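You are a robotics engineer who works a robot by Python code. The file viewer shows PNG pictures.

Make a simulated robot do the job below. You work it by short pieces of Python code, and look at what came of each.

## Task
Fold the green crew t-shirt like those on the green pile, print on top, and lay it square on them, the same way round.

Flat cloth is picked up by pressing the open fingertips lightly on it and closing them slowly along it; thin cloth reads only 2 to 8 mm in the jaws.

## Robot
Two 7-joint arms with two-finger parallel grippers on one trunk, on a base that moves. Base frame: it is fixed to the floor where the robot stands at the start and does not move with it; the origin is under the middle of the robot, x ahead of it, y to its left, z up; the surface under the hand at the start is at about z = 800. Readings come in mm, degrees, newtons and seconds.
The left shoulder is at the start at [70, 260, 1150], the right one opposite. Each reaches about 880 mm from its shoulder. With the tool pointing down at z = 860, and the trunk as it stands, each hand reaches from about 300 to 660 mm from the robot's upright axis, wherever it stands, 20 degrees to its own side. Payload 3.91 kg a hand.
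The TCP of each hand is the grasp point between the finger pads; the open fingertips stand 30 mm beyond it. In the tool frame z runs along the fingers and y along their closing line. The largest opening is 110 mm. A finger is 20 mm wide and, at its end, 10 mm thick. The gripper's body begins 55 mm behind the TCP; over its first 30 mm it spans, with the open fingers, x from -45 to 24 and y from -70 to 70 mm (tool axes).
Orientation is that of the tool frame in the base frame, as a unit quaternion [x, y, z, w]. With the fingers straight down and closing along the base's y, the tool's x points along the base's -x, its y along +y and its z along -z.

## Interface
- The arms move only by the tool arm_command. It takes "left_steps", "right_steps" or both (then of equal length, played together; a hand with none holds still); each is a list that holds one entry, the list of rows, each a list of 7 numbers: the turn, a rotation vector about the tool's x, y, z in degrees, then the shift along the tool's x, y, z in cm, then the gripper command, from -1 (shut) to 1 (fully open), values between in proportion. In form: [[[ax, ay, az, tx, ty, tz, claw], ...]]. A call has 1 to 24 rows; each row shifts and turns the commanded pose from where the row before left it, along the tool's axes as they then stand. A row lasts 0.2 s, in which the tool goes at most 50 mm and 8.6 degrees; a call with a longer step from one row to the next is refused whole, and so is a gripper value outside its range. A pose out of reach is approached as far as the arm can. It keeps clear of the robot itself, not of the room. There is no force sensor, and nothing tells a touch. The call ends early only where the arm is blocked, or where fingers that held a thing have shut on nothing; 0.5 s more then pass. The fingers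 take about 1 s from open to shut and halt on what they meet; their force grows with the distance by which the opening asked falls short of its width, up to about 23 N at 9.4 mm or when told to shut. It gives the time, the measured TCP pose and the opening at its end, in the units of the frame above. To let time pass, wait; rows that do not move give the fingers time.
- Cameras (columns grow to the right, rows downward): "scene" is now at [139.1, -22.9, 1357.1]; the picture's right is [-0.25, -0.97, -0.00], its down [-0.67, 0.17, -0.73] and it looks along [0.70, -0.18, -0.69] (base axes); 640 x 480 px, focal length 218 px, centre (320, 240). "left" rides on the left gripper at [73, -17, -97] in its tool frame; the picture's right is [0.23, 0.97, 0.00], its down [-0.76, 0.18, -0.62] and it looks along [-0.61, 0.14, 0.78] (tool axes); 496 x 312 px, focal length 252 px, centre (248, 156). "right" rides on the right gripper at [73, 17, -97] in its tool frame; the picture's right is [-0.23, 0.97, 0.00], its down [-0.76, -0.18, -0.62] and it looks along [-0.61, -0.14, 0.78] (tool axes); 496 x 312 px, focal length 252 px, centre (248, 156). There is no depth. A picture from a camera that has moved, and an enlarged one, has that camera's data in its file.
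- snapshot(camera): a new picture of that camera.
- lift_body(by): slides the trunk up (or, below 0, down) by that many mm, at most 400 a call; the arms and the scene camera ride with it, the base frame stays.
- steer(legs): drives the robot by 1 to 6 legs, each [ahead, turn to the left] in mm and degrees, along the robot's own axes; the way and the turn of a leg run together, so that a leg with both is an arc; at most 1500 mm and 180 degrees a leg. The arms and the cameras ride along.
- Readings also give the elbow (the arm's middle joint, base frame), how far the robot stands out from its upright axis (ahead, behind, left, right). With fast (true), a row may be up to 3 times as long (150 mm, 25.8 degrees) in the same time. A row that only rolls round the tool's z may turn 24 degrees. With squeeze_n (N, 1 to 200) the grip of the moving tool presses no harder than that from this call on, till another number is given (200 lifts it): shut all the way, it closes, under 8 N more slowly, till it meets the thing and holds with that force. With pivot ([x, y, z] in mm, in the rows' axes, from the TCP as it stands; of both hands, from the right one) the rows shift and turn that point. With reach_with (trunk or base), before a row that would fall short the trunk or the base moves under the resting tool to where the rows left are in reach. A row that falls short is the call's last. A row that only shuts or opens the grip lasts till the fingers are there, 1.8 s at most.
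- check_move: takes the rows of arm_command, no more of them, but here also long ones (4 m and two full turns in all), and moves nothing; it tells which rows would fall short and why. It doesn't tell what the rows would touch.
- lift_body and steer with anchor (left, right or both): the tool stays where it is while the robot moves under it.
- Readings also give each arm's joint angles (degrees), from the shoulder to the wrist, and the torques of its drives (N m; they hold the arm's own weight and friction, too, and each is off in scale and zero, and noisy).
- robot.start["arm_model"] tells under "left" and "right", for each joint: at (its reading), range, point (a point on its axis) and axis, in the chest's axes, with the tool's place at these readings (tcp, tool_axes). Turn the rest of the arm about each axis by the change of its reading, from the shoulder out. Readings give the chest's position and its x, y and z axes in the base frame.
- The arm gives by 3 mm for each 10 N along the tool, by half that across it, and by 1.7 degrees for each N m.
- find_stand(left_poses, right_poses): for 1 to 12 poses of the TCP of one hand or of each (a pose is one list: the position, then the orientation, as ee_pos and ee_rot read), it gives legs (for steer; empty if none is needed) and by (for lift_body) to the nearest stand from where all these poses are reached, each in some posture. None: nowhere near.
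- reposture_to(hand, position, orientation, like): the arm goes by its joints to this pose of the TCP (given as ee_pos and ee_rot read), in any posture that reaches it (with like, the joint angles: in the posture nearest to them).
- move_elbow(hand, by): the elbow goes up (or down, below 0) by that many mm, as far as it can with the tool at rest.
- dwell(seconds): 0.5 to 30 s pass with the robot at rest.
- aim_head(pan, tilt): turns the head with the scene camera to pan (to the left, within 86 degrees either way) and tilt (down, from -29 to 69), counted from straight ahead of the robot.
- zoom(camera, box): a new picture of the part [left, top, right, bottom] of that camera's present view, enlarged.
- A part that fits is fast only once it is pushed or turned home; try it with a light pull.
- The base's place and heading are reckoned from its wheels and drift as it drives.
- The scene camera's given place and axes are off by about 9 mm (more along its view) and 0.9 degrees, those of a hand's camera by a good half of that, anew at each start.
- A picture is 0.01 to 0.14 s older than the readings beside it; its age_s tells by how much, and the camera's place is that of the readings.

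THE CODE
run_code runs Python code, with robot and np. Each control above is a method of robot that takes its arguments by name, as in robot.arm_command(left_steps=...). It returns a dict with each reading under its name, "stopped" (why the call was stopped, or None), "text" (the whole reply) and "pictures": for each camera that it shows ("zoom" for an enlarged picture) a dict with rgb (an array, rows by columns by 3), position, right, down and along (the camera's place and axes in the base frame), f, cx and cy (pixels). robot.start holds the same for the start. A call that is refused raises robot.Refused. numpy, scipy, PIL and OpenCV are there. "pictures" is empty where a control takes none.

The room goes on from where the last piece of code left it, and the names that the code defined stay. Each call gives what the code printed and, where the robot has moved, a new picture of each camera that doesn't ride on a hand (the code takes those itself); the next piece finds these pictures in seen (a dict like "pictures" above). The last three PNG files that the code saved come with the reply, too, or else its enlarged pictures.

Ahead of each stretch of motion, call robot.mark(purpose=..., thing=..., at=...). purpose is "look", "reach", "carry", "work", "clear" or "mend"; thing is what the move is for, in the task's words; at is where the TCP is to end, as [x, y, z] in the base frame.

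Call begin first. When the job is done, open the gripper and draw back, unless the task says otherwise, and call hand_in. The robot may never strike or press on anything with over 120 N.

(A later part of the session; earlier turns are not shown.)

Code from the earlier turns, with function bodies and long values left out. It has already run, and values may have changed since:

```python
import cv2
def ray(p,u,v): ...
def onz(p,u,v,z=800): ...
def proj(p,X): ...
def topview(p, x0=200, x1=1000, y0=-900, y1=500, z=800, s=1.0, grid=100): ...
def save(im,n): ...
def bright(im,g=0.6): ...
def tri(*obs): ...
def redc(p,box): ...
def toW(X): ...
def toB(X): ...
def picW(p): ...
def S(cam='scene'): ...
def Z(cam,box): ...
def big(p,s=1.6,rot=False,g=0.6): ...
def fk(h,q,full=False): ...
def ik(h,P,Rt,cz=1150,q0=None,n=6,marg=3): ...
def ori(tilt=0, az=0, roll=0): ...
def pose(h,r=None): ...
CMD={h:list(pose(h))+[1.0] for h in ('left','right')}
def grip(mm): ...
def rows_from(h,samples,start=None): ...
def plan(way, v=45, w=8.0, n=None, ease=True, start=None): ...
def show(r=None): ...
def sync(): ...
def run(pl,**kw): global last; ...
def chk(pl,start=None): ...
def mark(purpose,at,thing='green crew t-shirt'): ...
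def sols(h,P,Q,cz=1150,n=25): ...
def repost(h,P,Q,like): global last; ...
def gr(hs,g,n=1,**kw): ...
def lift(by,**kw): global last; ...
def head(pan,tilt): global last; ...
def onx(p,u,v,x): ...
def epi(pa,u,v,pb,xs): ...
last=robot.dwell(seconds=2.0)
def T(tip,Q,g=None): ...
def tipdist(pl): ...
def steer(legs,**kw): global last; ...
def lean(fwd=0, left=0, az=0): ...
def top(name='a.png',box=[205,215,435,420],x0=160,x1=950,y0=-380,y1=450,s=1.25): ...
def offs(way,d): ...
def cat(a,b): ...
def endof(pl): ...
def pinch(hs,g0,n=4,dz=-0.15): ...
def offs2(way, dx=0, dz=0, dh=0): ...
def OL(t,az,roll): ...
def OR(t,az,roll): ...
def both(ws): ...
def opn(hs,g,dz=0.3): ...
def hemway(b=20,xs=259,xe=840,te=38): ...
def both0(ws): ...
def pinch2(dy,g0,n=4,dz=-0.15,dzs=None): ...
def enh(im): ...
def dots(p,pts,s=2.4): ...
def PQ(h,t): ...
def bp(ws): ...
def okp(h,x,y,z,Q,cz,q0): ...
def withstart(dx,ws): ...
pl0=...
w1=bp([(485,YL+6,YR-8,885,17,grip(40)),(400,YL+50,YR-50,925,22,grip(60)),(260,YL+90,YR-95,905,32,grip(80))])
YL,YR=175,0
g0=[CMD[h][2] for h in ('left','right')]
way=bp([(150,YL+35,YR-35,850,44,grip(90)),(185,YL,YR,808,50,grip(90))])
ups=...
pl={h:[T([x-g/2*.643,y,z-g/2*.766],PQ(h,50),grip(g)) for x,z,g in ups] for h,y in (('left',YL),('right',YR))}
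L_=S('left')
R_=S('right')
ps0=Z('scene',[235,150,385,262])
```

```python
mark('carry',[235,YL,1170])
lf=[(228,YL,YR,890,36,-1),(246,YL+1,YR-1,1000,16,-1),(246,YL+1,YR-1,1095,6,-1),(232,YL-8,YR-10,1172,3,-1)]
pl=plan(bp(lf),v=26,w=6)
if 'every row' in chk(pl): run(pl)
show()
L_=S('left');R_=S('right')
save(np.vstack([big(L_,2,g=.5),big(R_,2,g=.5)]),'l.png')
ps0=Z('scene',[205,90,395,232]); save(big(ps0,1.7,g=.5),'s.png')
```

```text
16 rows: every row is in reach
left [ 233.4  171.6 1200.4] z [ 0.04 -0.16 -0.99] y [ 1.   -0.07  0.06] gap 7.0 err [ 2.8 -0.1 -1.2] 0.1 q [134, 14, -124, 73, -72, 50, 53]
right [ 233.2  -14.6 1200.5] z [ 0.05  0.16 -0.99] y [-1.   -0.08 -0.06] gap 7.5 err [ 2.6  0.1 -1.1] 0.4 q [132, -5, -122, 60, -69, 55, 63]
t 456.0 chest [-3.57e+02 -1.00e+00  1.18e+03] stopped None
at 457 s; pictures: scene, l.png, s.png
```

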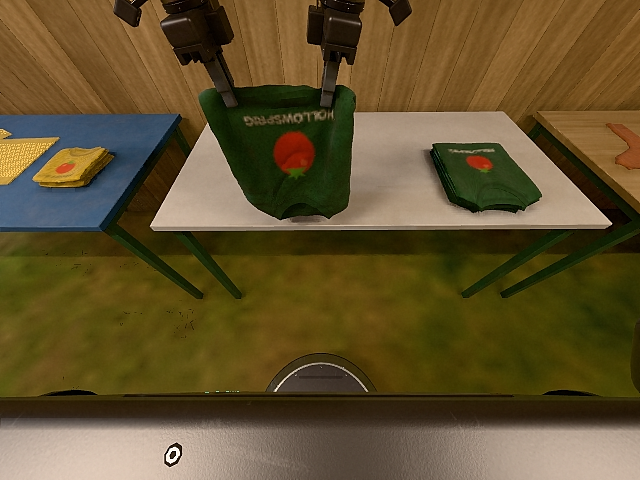

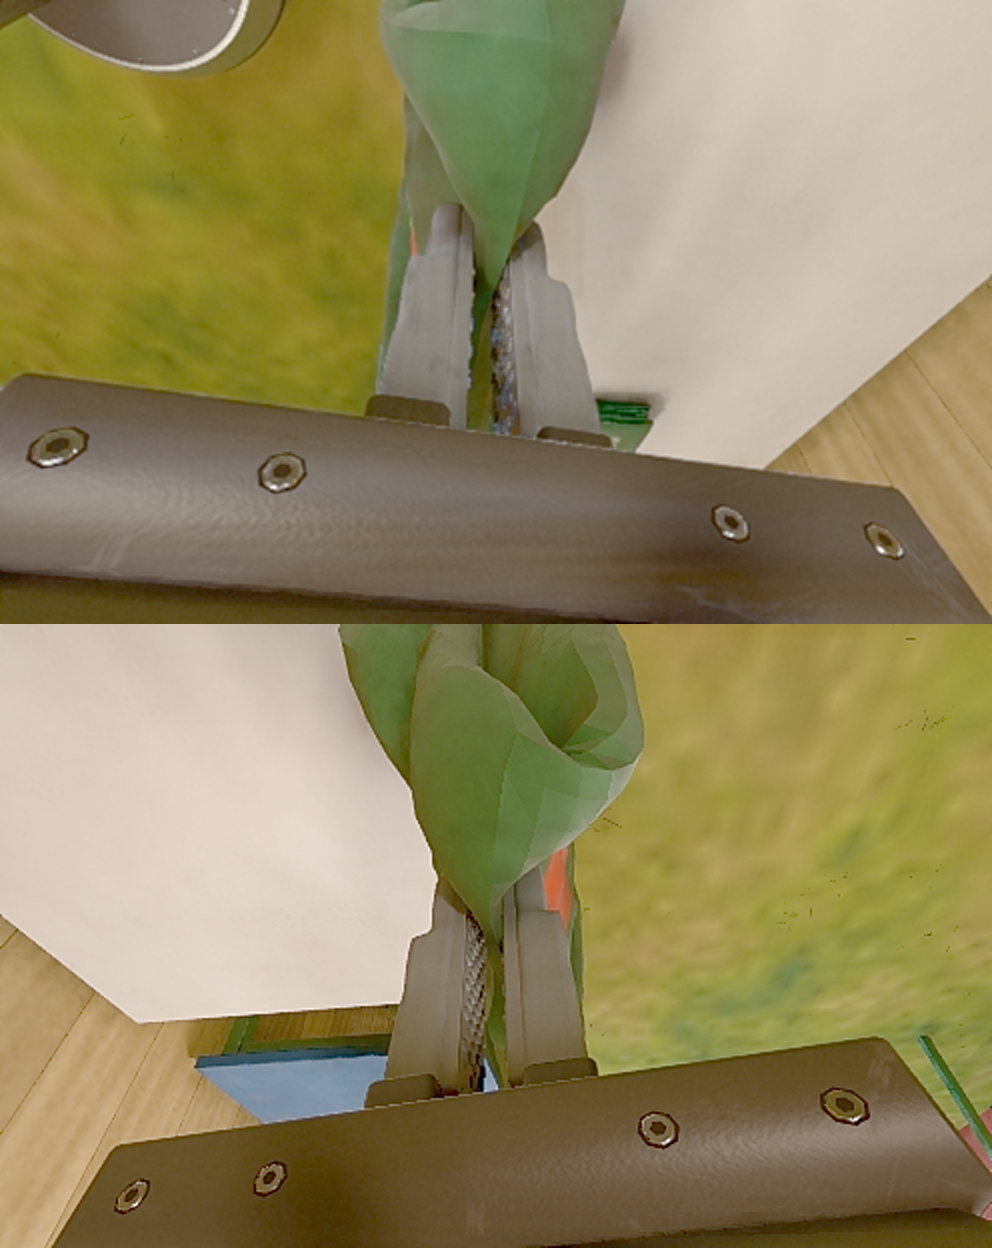

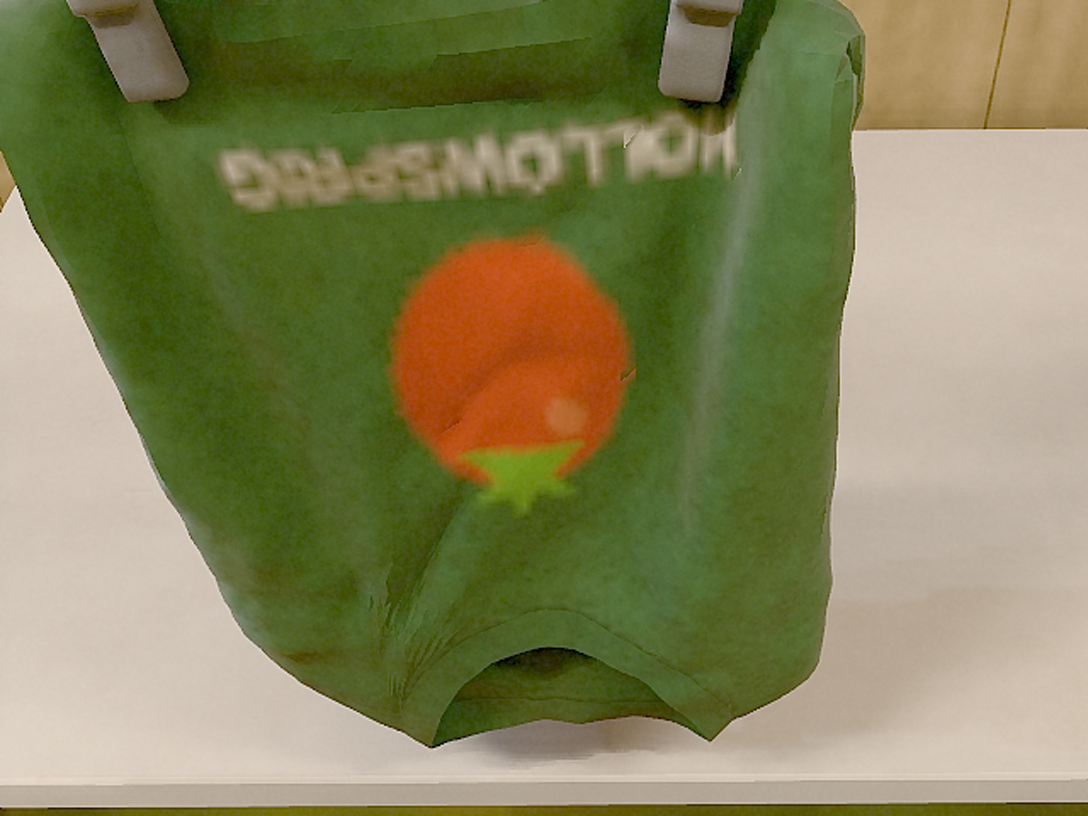

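```python
def frontview(p,x,y0,y1,z0,z1,s=2):
    ys=np.arange(y1,y0,-1/s);zs=np.arange(z1,z0,-1/s);Y,Zz=np.meshgrid(ys,zs)
    uv=proj(p,np.stack([np.full_like(Y,x),Y,Zz],-1)).astype(np.float32)
    im=bright(cv2.remap(np.ascontiguousarray(p['rgb']),uv[...,0],uv[...,1],cv2.INTER_CUBIC),.5).copy()
    for z in range(int(np.ceil(z0/50)*50),z1,50):
        r=int((z1-z)*s);cv2.line(im,(0,r),(im.shape[1],r),(0,200,200),1);cv2.putText(im,str(z),(2,r-2),0,0.4,(255,255,255),1)
    for y in range(int(np.ceil(y0/50)*50),y1,50):
        c=int((y1-y)*s);cv2.line(im,(c,0),(c,im.shape[0]),(0,200,200),1);cv2.putText(im,str(y),(c+2,12),0,0.4,(255,255,255),1)
    return im
ps1=Z('scene',[180,65,400,230]);save(frontview(ps1,220,-130,290,800,1250),'s.png')
pp=Z('scene',[420,130,560,220]);save(bright(topview(pp,200,700,-860,-380,z=838,s=2,grid=50),.5),'t.png')
print(last['robot x, y, heading'])
```

```text
[-166.2, 87.1, -14.8]
at 457 s; pictures: s.png, t.png
```

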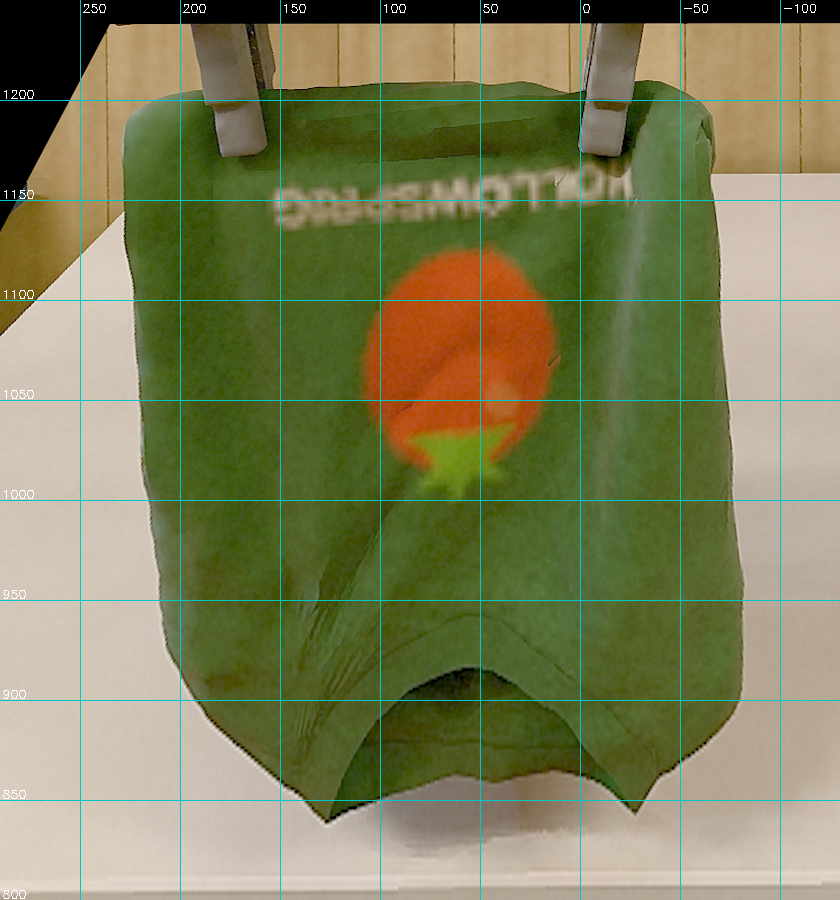

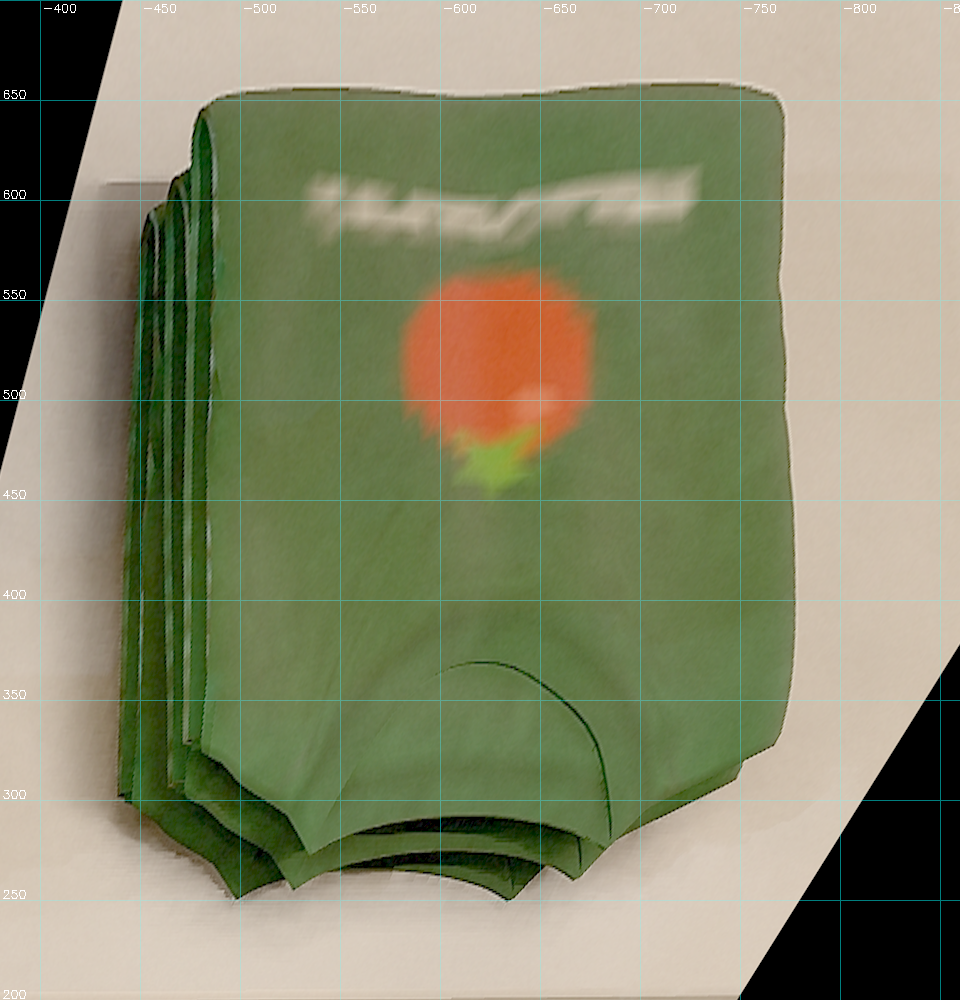

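```python
show()
c0=toW(last['chest position'])
def rel(ws,c): return bp([(x-c+c0[0],88,-88,z,t,g) for x,z,t,g in ws])
for c,t0,te in ((-15,-5,-12),(-50,0,-5),(-30,-8,-12),(10,-12,-20)):
    ws=[(c+430,1225,0,-1),(262,1215,t0,-1),(305,1130,t0,-1),(400,1060,-15,-1),(500,965,te-3,-1),(600,868,te,-1),(612,875,te+2,-1),(612,930,te+8,-1)]
    print(c,t0,te);chk(plan(rel(ws,c)))
```

```text
left [ 233.4  171.6 1200.4] z [ 0.04 -0.16 -0.99] y [ 1.   -0.07  0.06] gap 7.0 err [ 2.8 -0.1 -1.2] 0.1 q [134, 14, -124, 73, -72, 50, 53]
right [ 233.2  -14.6 1200.5] z [ 0.05  0.16 -0.99] y [-1.   -0.08 -0.06] gap 7.5 err [ 2.6  0.1 -1.1] 0.4 q [132, -5, -122, 60, -69, 55, 63]
t 456.0 chest [-3.57e+02 -1.00e+00  1.18e+03] stopped None
-15 -5 -12
22 rows: every row is in reach
-50 0 -5
21 rows: every row is in reach
-30 -8 -12
21 rows: every row is in reach
10 -12 -20
22 rows: every row is in reach
at 457 s; pictures: scene
```

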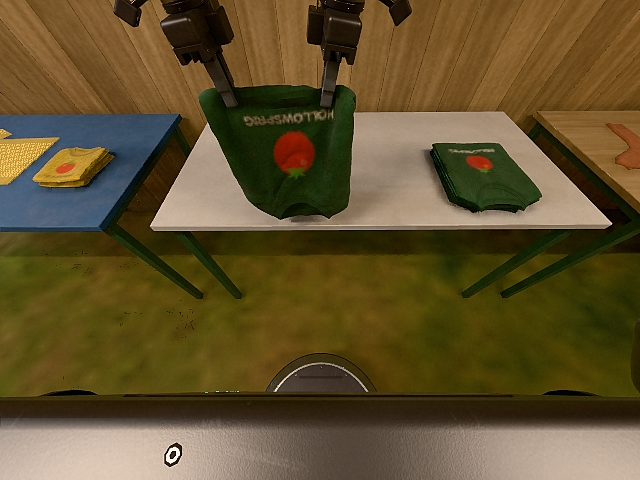

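```python
mark('carry',[430,-627+88,1225])
pl=plan(bp([(c0[0]+430,87,-90,1225,0,-1)]),v=22,w=6)
if 'every row' in chk(pl):
    run(pl)
    steer([[205,-80.4],[389,0],[205,80]])
    for h in CMD: CMD[h][2]=-1.0
print(last['robot x, y, heading'],last['stopped'])
L_=S('left');R_=S('right')
save(np.vstack([big(L_,2,g=.5),big(R_,2,g=.5)]),'l.png')
ps0=Z('scene',[170,40,470,400]); save(big(ps0,1.8,g=.5),'s.png')
```

```text
10 rows: every row is in reach
left [ 423.4 -536.1 1254.3] z [-0.01 -0.15 -0.99] y [ 1.   -0.08  0.  ] gap 6.9 err [0. 0. 0.] 0.0 q [146, 17, -107, 100, -68, 54, 86]
right [ 421.2 -723.1 1253.6] z [-0.    0.16 -0.99] y [-1.   -0.06 -0.01] gap 7.3 err [0. 0. 0.] 0.0 q [146, 18, -107, 101, -69, 53, 86]
t 469.9 chest [ -11. -624. 1180.] stopped None
[6.1, -604.7, -15.6] None
at 471 s; pictures: scene, l.png, s.png
```

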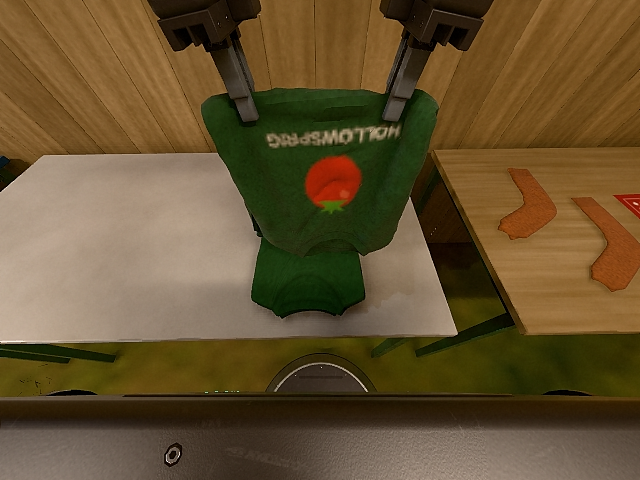

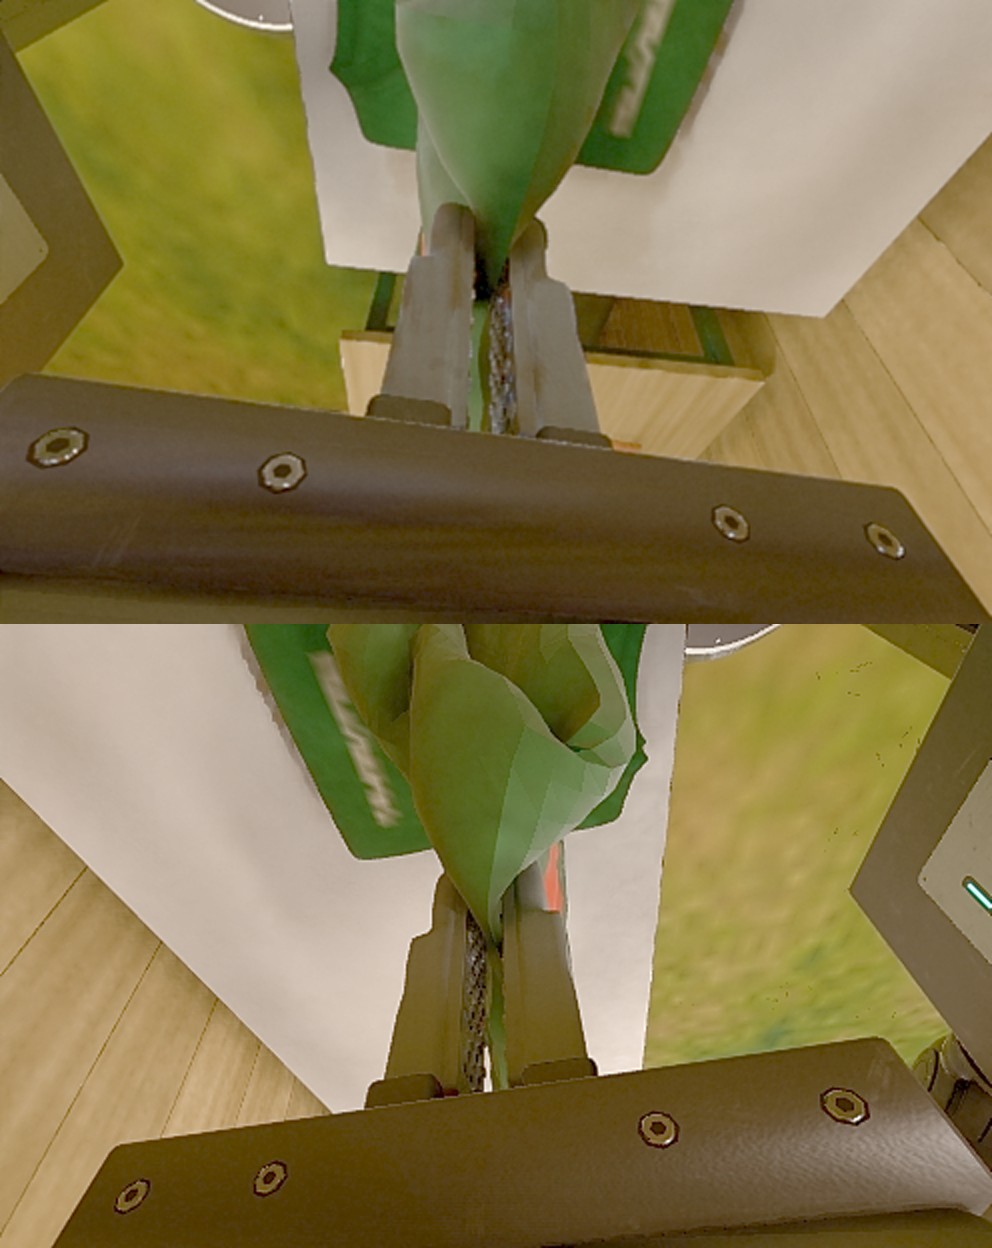

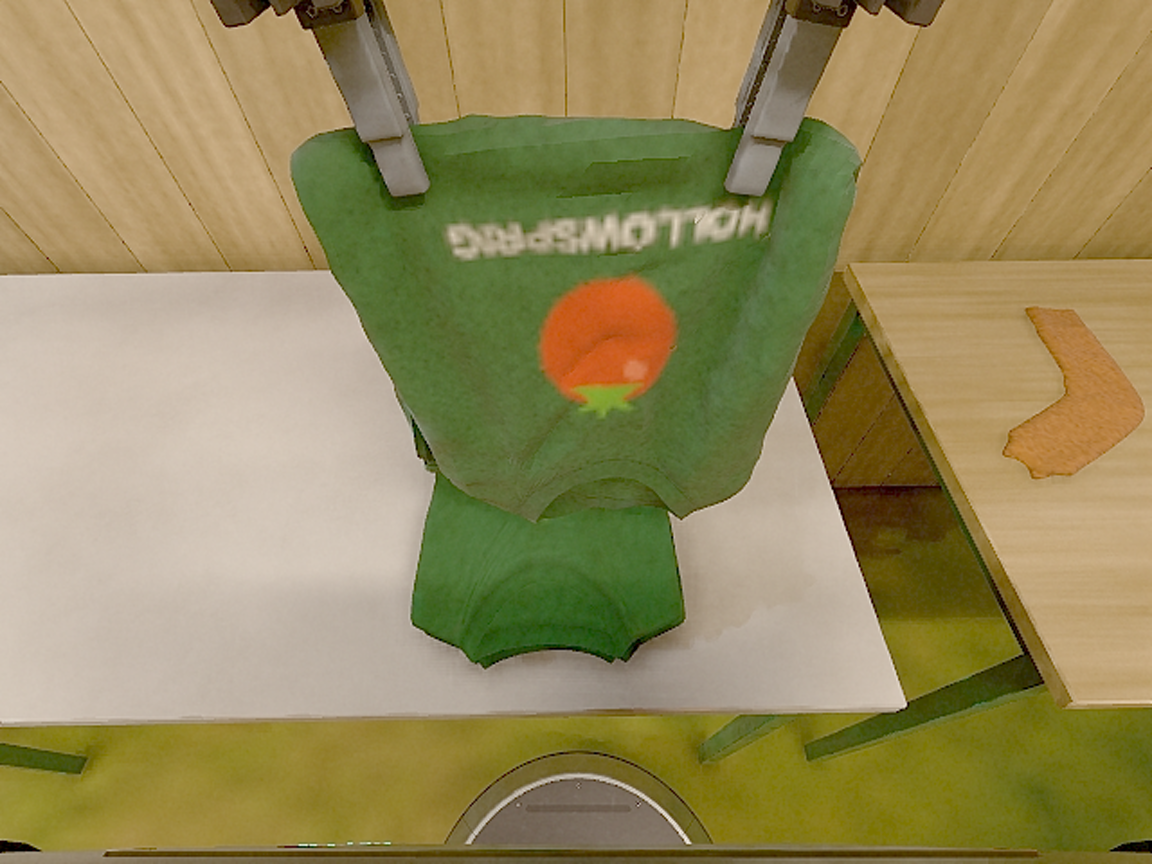

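```python
last=robot.dwell(seconds=0.5) if False else last
pn=Z('scene',[240,240,380,345])
save(bright(topview(pn,200,480,-800,-400,z=845,s=2.6,grid=20),.5),'s.png')
L_=S('left');R_=S('right')
save(np.hstack([bright(topview(L_,200,720,-820,-400,z=845,s=1.6,grid=50),.5),bright(topview(R_,200,720,-820,-400,z=845,s=1.6,grid=50),.5)]),'l.png')
ps=S('scene')
pe=Z('scene',[0,200,480,400])
save(bright(topview(pe,170,280,-1000,0,z=799,s=1.3,grid=20),.5),'t.png')
print('camera',np.round(pn['position']))
```

```text
camera [ 119. -625. 1369.]
at 471 s; pictures: s.png, l.png, t.png
```

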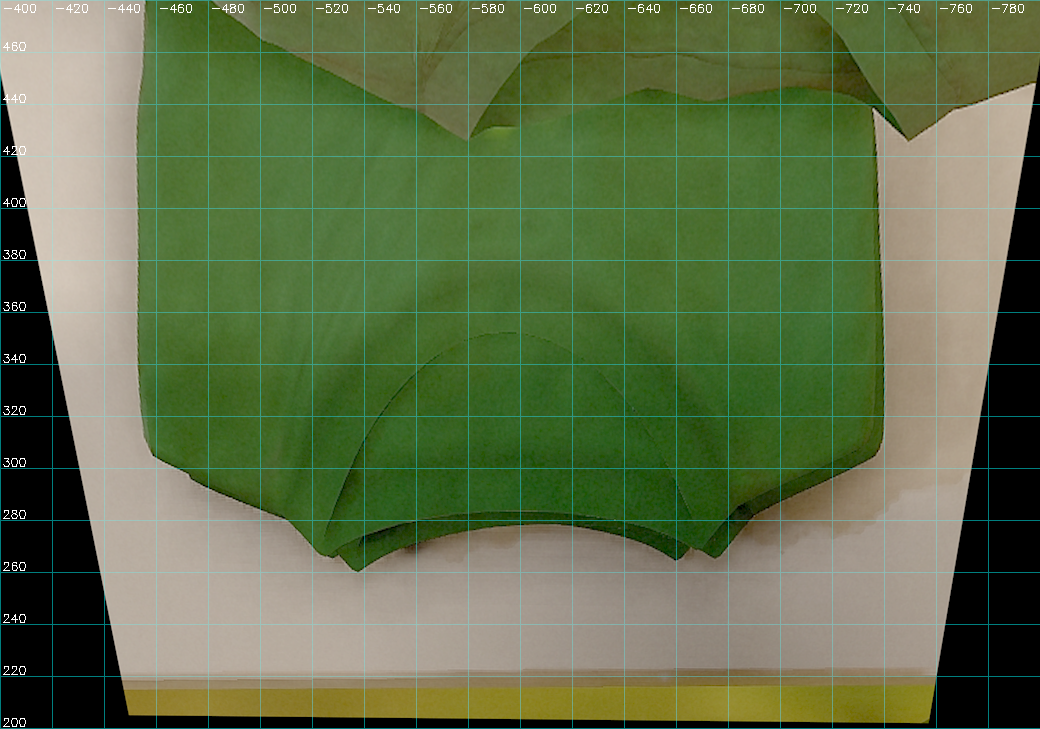

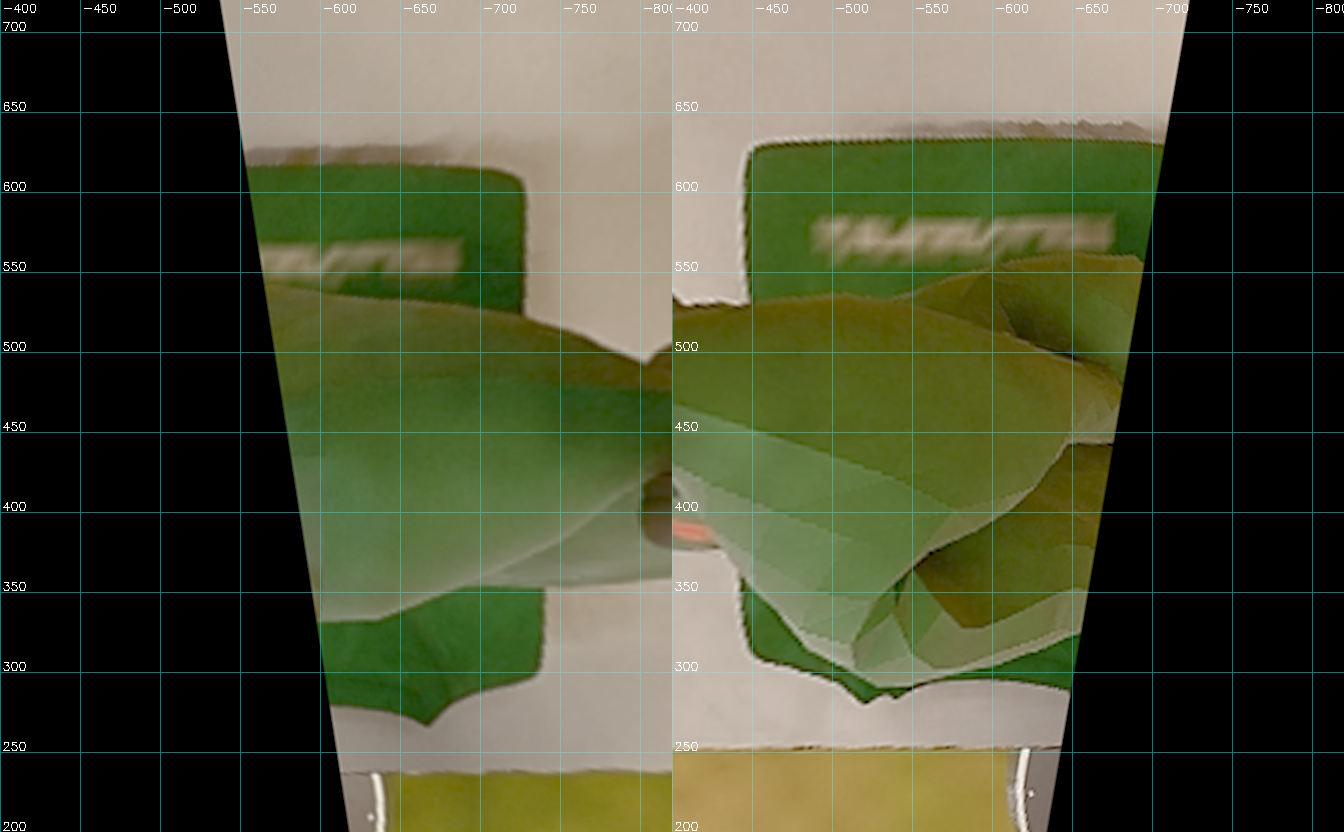

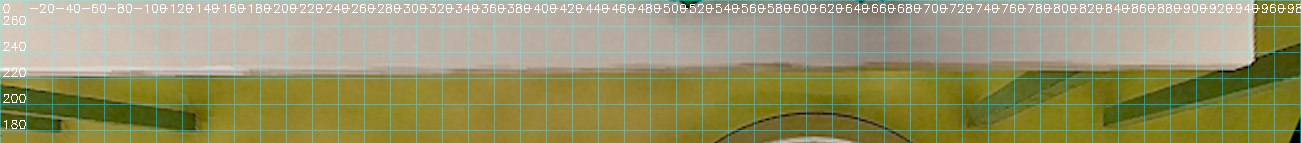

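```python
za=Z('scene',[235,190,305,262]);zb=Z('scene',[345,190,415,262])
save(np.hstack([big(za,1.2,g=.5),big(zb,1.2,g=.5)]),'s.png')
for z in (890,900): print('neck',z,[onz(ps0,u/1.8,v/1.8,z).round() for u,v in ((535,522),(683,518))])
for z in (920,940,960): print('hem corner',z,onz(ps0,432/1.8,470/1.8,z).round(),'shoulders',onz(ps0,445/1.8,475/1.8,z).round(),onz(ps0,748/1.8,485/1.8,z).round())
ps1=Z('scene',[180,60,460,270]);save(frontview(ps1,408,-840,-420,850,1300),'t.png')
# neck tips seen from two stands of the hands would be better; use hand camera on the near face
save(np.hstack([big(Z('left',[150,0,350,150]),1.3,g=.5),big(Z('right',[150,0,350,150]),1.3,g=.5)]),'l.png')
```

```text
neck 890 [array([ 399., -584.,  890.]), array([ 403., -741.,  890.])]
neck 900 [array([ 393., -585.,  900.]), array([ 397., -739.,  900.])]
hem corner 920 [ 447. -475.  920.] shoulders [ 440. -490.  920.] [ 424. -807.  920.]
hem corner 940 [ 432. -482.  940.] shoulders [ 426. -496.  940.] [ 410. -799.  940.]
hem corner 960 [ 417. -488.  960.] shoulders [ 411. -502.  960.] [ 397. -791.  960.]
at 471 s; pictures: s.png, t.png, l.png
```

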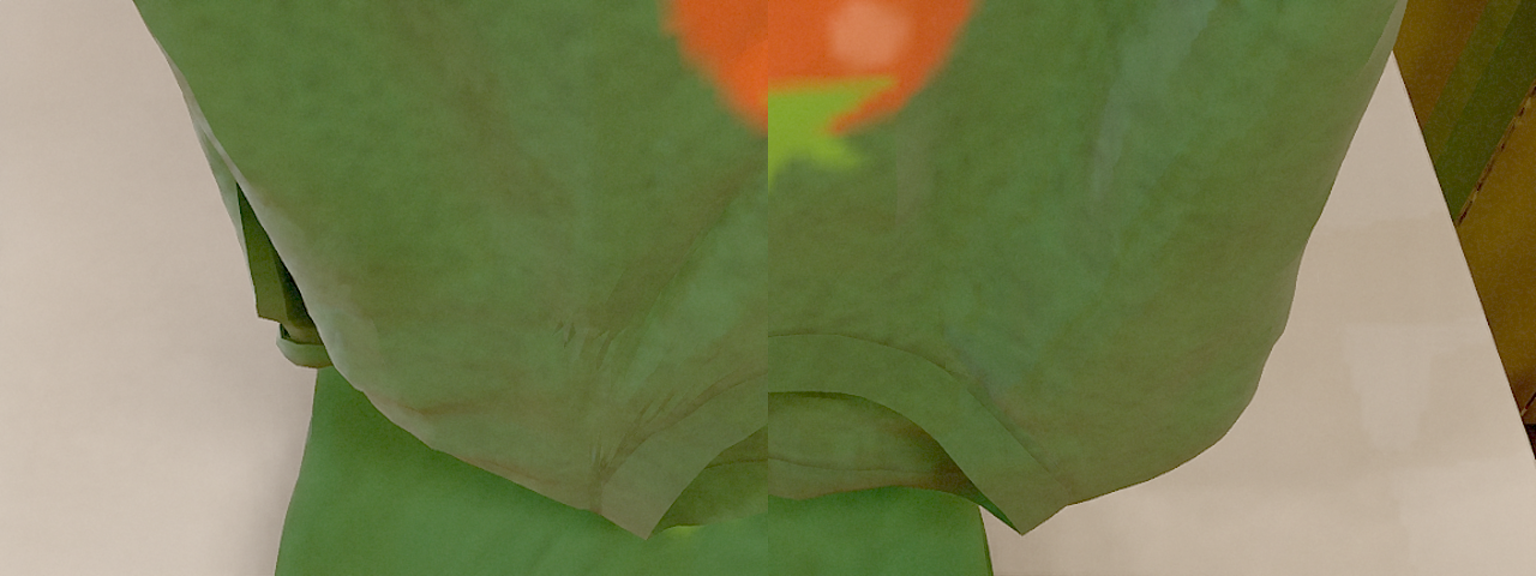

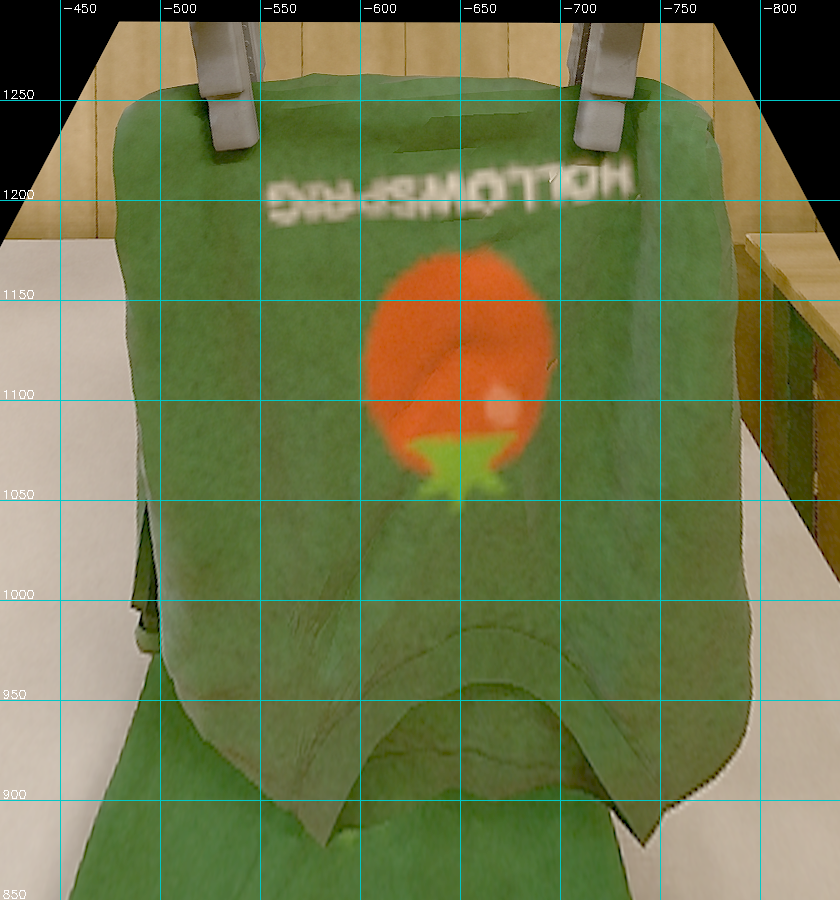

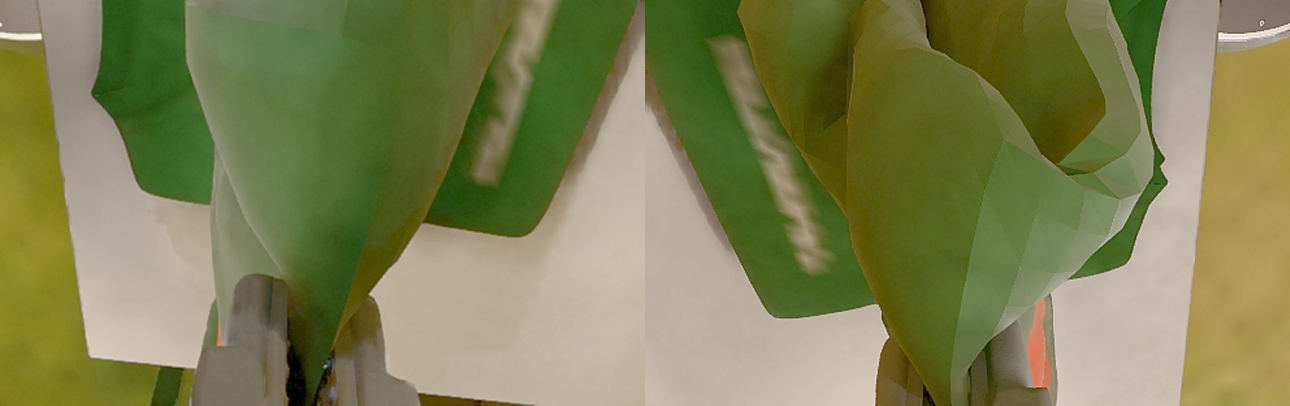

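```python
YL,YR=-501,-678
def bq(ws): # left hand leads by (dx,dz) to take out the packet's small skew
    return {'left':[T([x+ax,YL,z+az],PQ('left',t),g) for x,z,t,ax,az,g in ws],'right':[T([x-ax,YR,z-az],PQ('right',t),g) for x,z,t,ax,az,g in ws]}
mark('carry',[278,YL,1152])
pl=plan(bq([(325,1196,-3,0,3,-1),(278,1152,-6,0,3,-1)]),v=20,w=5)
if 'every row' in chk(pl): run(pl)
show()
L_=S('left');R_=S('right')
save(np.vstack([big(L_,2,g=.5),big(R_,2,g=.5)]),'l.png')
ps0=Z('scene',[150,130,470,370]); save(big(ps0,1.8,g=.5),'s.png')
```

```text
10 rows: every row is in reach
left [ 280.8 -495.5 1184.3] z [-0.11 -0.16 -0.98] y [ 0.99 -0.07 -0.1 ] gap 6.9 err [-0.4  0.8 -0.1] 0.2 q [141, 32, -90, 136, -56, 50, 121]
right [ 280.9 -682.2 1178.5] z [-0.11  0.16 -0.98] y [-0.99 -0.07  0.1 ] gap 7.3 err [-0.4  0.5  0.1] 0.1 q [136, 20, -86, 130, -56, 45, 126]
t 473.6 chest [ -11. -623. 1179.] stopped None
at 474 s; pictures: scene, l.png, s.png
```

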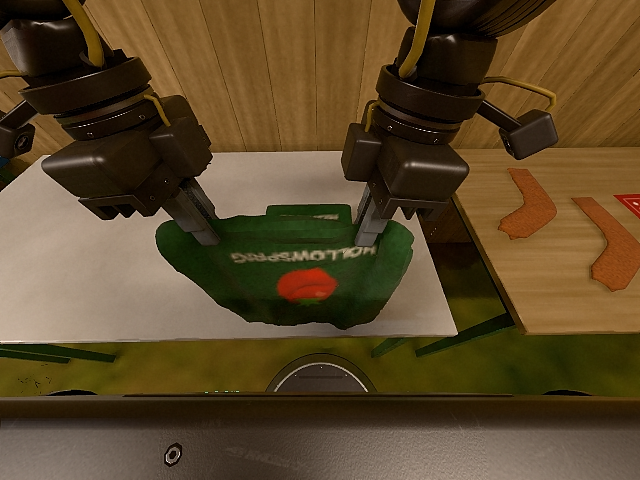

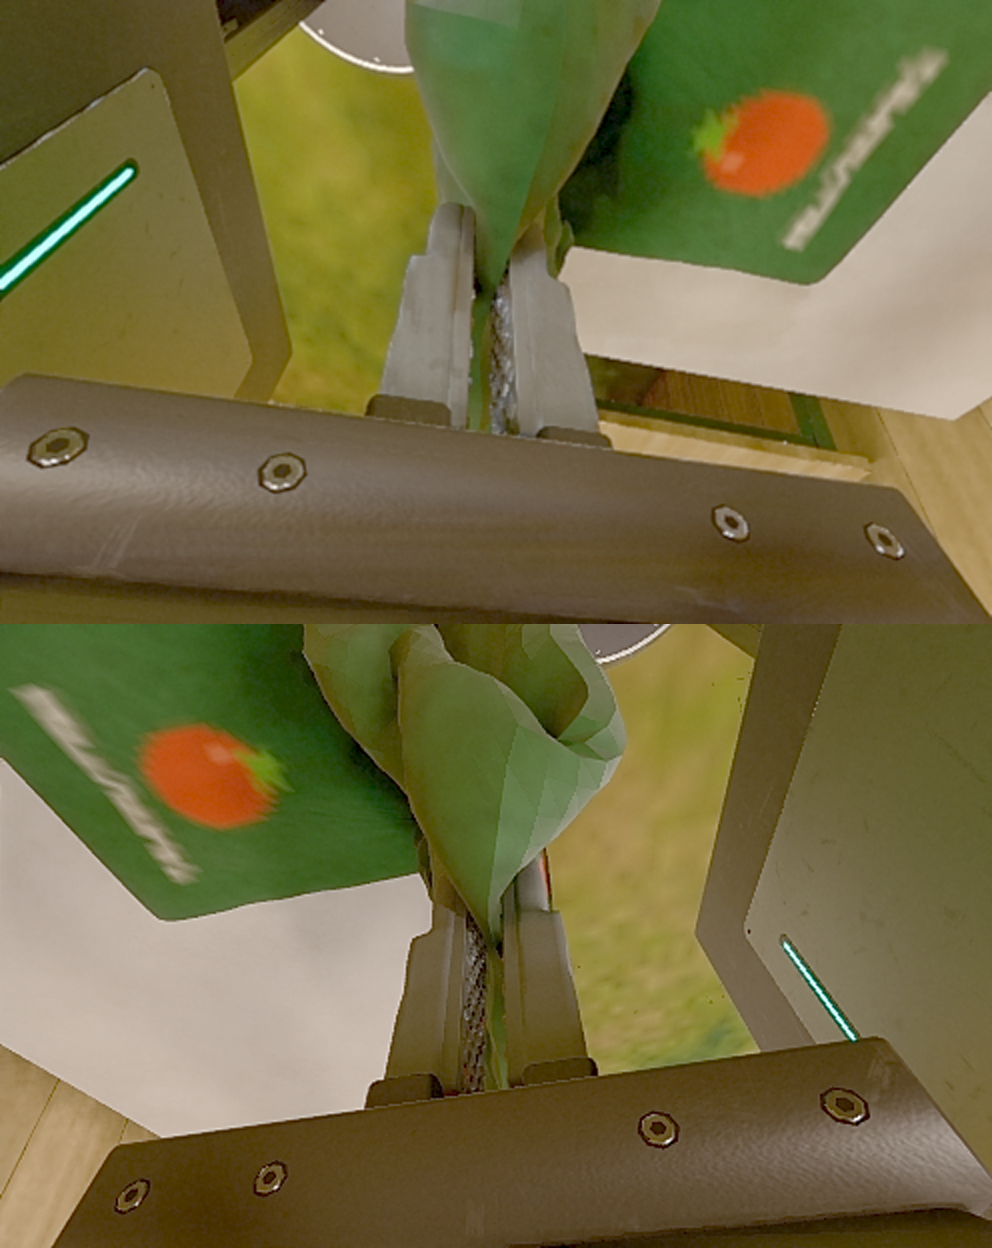

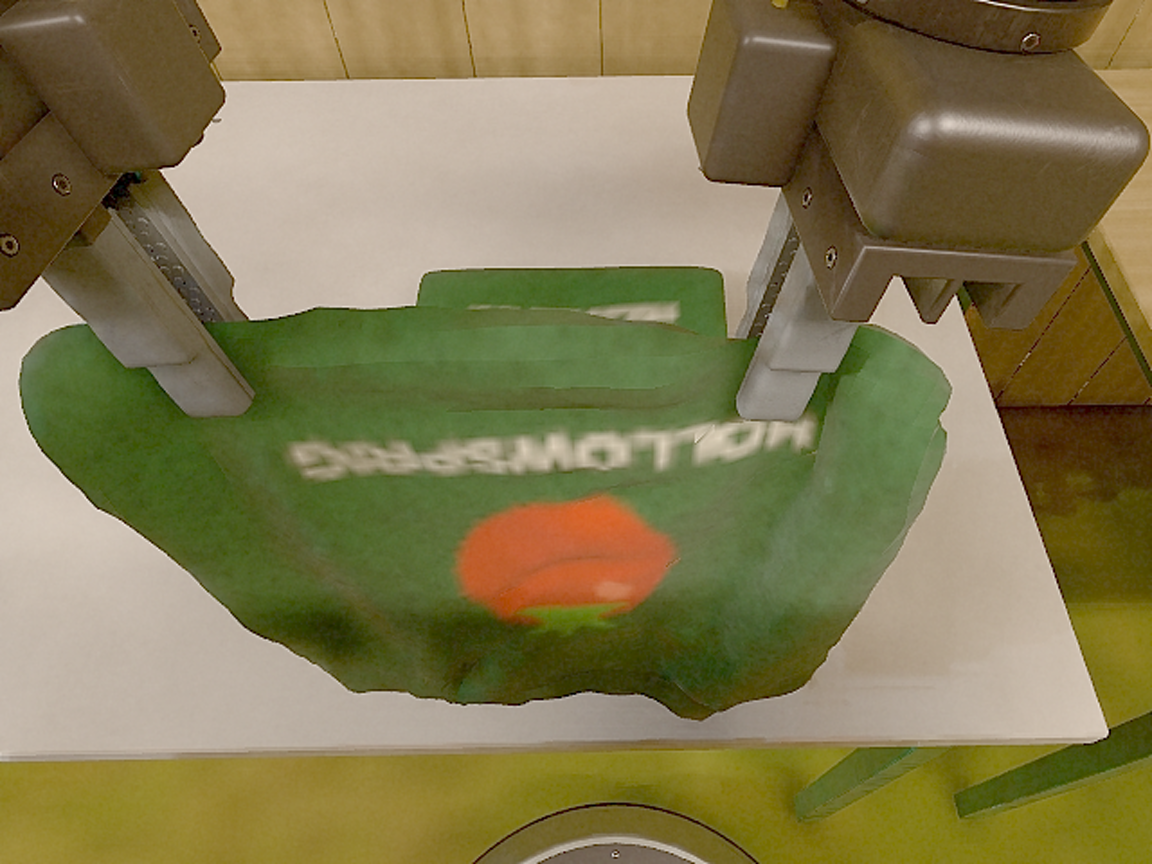

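```python
pn=Z('scene',[225,270,395,350]); save(big(pn,2.0,g=.45),'s.png')
for z in (830,850): print(z,[onz(ps0,u/1.8,v/1.8,z).round() for u,v in ((350,690),(465,703),(700,718),(808,682))])
print('pile far',[onz(ps0,u/1.8,v/1.8,853).round() for u,v in ((424,272),(720,268))])
L2=Z('left',[230,0,400,160]);R2=Z('right',[130,40,280,180])
save(np.hstack([big(L2,1.4,g=.45),big(R2,1.4,g=.45)]),'l.png')
# pile height from the tomato and the text ends in both hand cameras
print(tri((L_,765/2,143/2),(R_,207/2,(777-624)/2)),tri((L_,731/2,160/2),(R_,218/2,(750-624)/2)))
print(tri((L_,815/2,282/2),(ps0,720/1.8,268/1.8)),tri((R_,165/2,(918-624)/2),(ps0,424/1.8,272/1.8)))
```

```text
830 [array([ 258., -452.,  830.]), array([ 249., -529.,  830.]), array([ 238., -683.,  830.]), array([ 260., -757.,  830.])]
850 [array([ 253., -458.,  850.]), array([ 244., -532.,  850.]), array([ 234., -681.,  850.]), array([ 255., -752.,  850.])]
pile far [array([ 616., -460.,  853.]), array([ 619., -727.,  853.])]
(array([ 486.7, -588.6,  851.3]), [7.2, 7.2]) (array([ 466.5, -608.3,  852.7]), [6.5, 6.5])
(array([ 619.6, -726.6,  842.2]), [7.2, 7.2]) (array([ 608.8, -462.3,  861.5]), [0.4, 0.4])
at 474 s; pictures: s.png, l.png
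```

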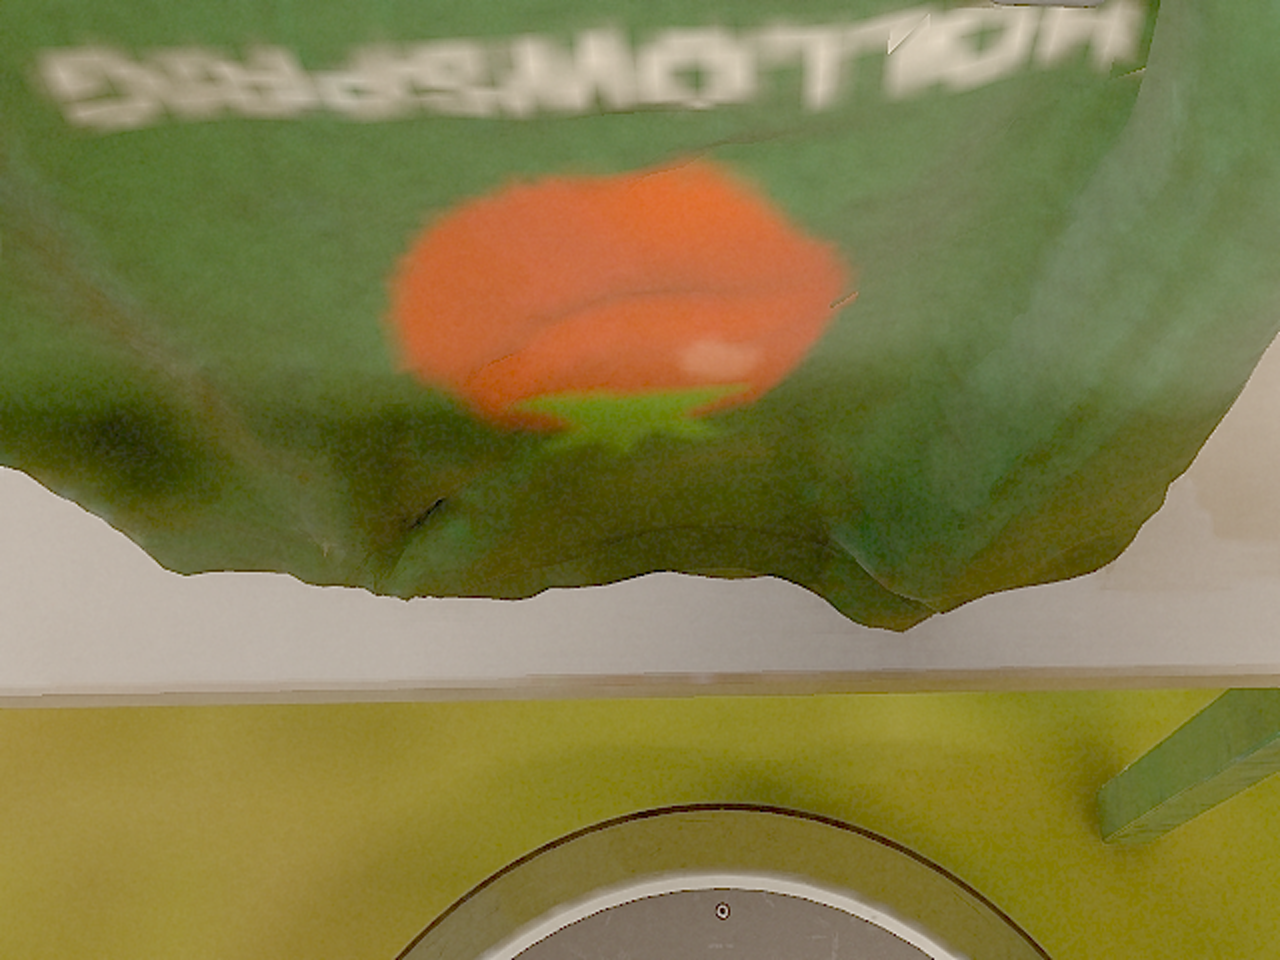

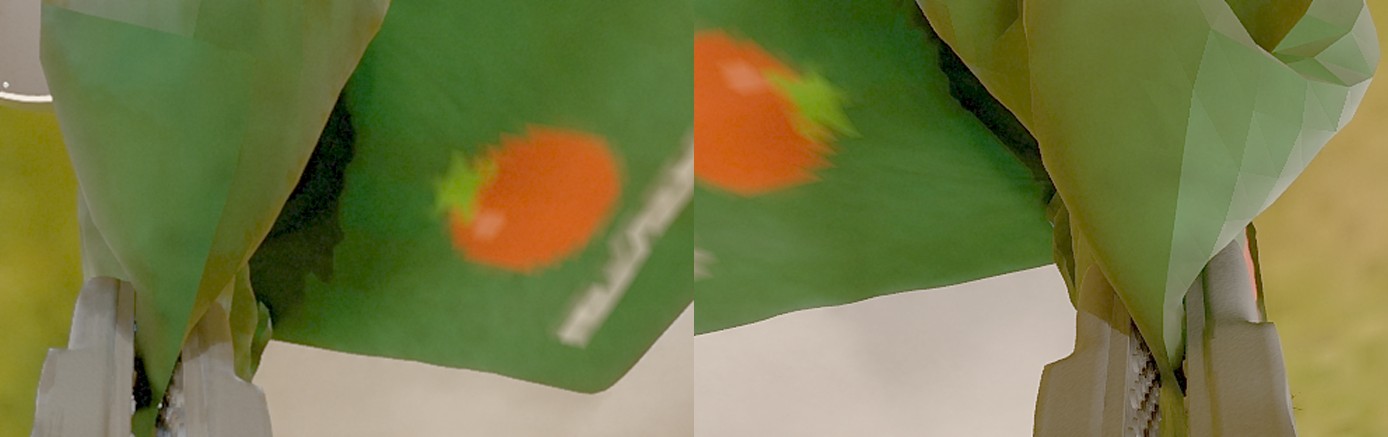

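```python
mark('carry',[365,YL,1102])
pl=plan(bq([(294,1166,-6,0,3,-1),(322,1150,-8,1,3,-1),(365,1102,-12,2,2,-1)]),v=14,w=5)
if 'every row' in chk(pl): run(pl)
show()
L_=S('left');R_=S('right')
save(np.vstack([big(L_,2,g=.5),big(R_,2,g=.5)]),'l.png')
pn=Z('scene',[195,190,425,362]); save(big(pn,1.9,g=.45),'s.png')
save(bright(topview(pn,200,420,-800,-400,z=842,s=2.6,grid=20),.5),'t.png')
```

```text
10 rows: every row is in reach
left [ 372.9 -495.9 1132.3] z [-0.21 -0.16 -0.96] y [ 0.98 -0.07 -0.2 ] gap 6.9 err [-0.5  0.4 -0.6] 0.2 q [131, 28, -103, 121, -62, 45, 100]
right [ 369.1 -682.5 1128.9] z [-0.21  0.16 -0.96] y [-0.98 -0.07  0.2 ] gap 7.3 err [-0.3  0.2 -0. ] 0.2 q [128, 17, -100, 116, -60, 44, 106]
t 476.8 chest [ -11. -623. 1179.] stopped None
at 477 s; pictures: scene, l.png, s.png, t.png
```

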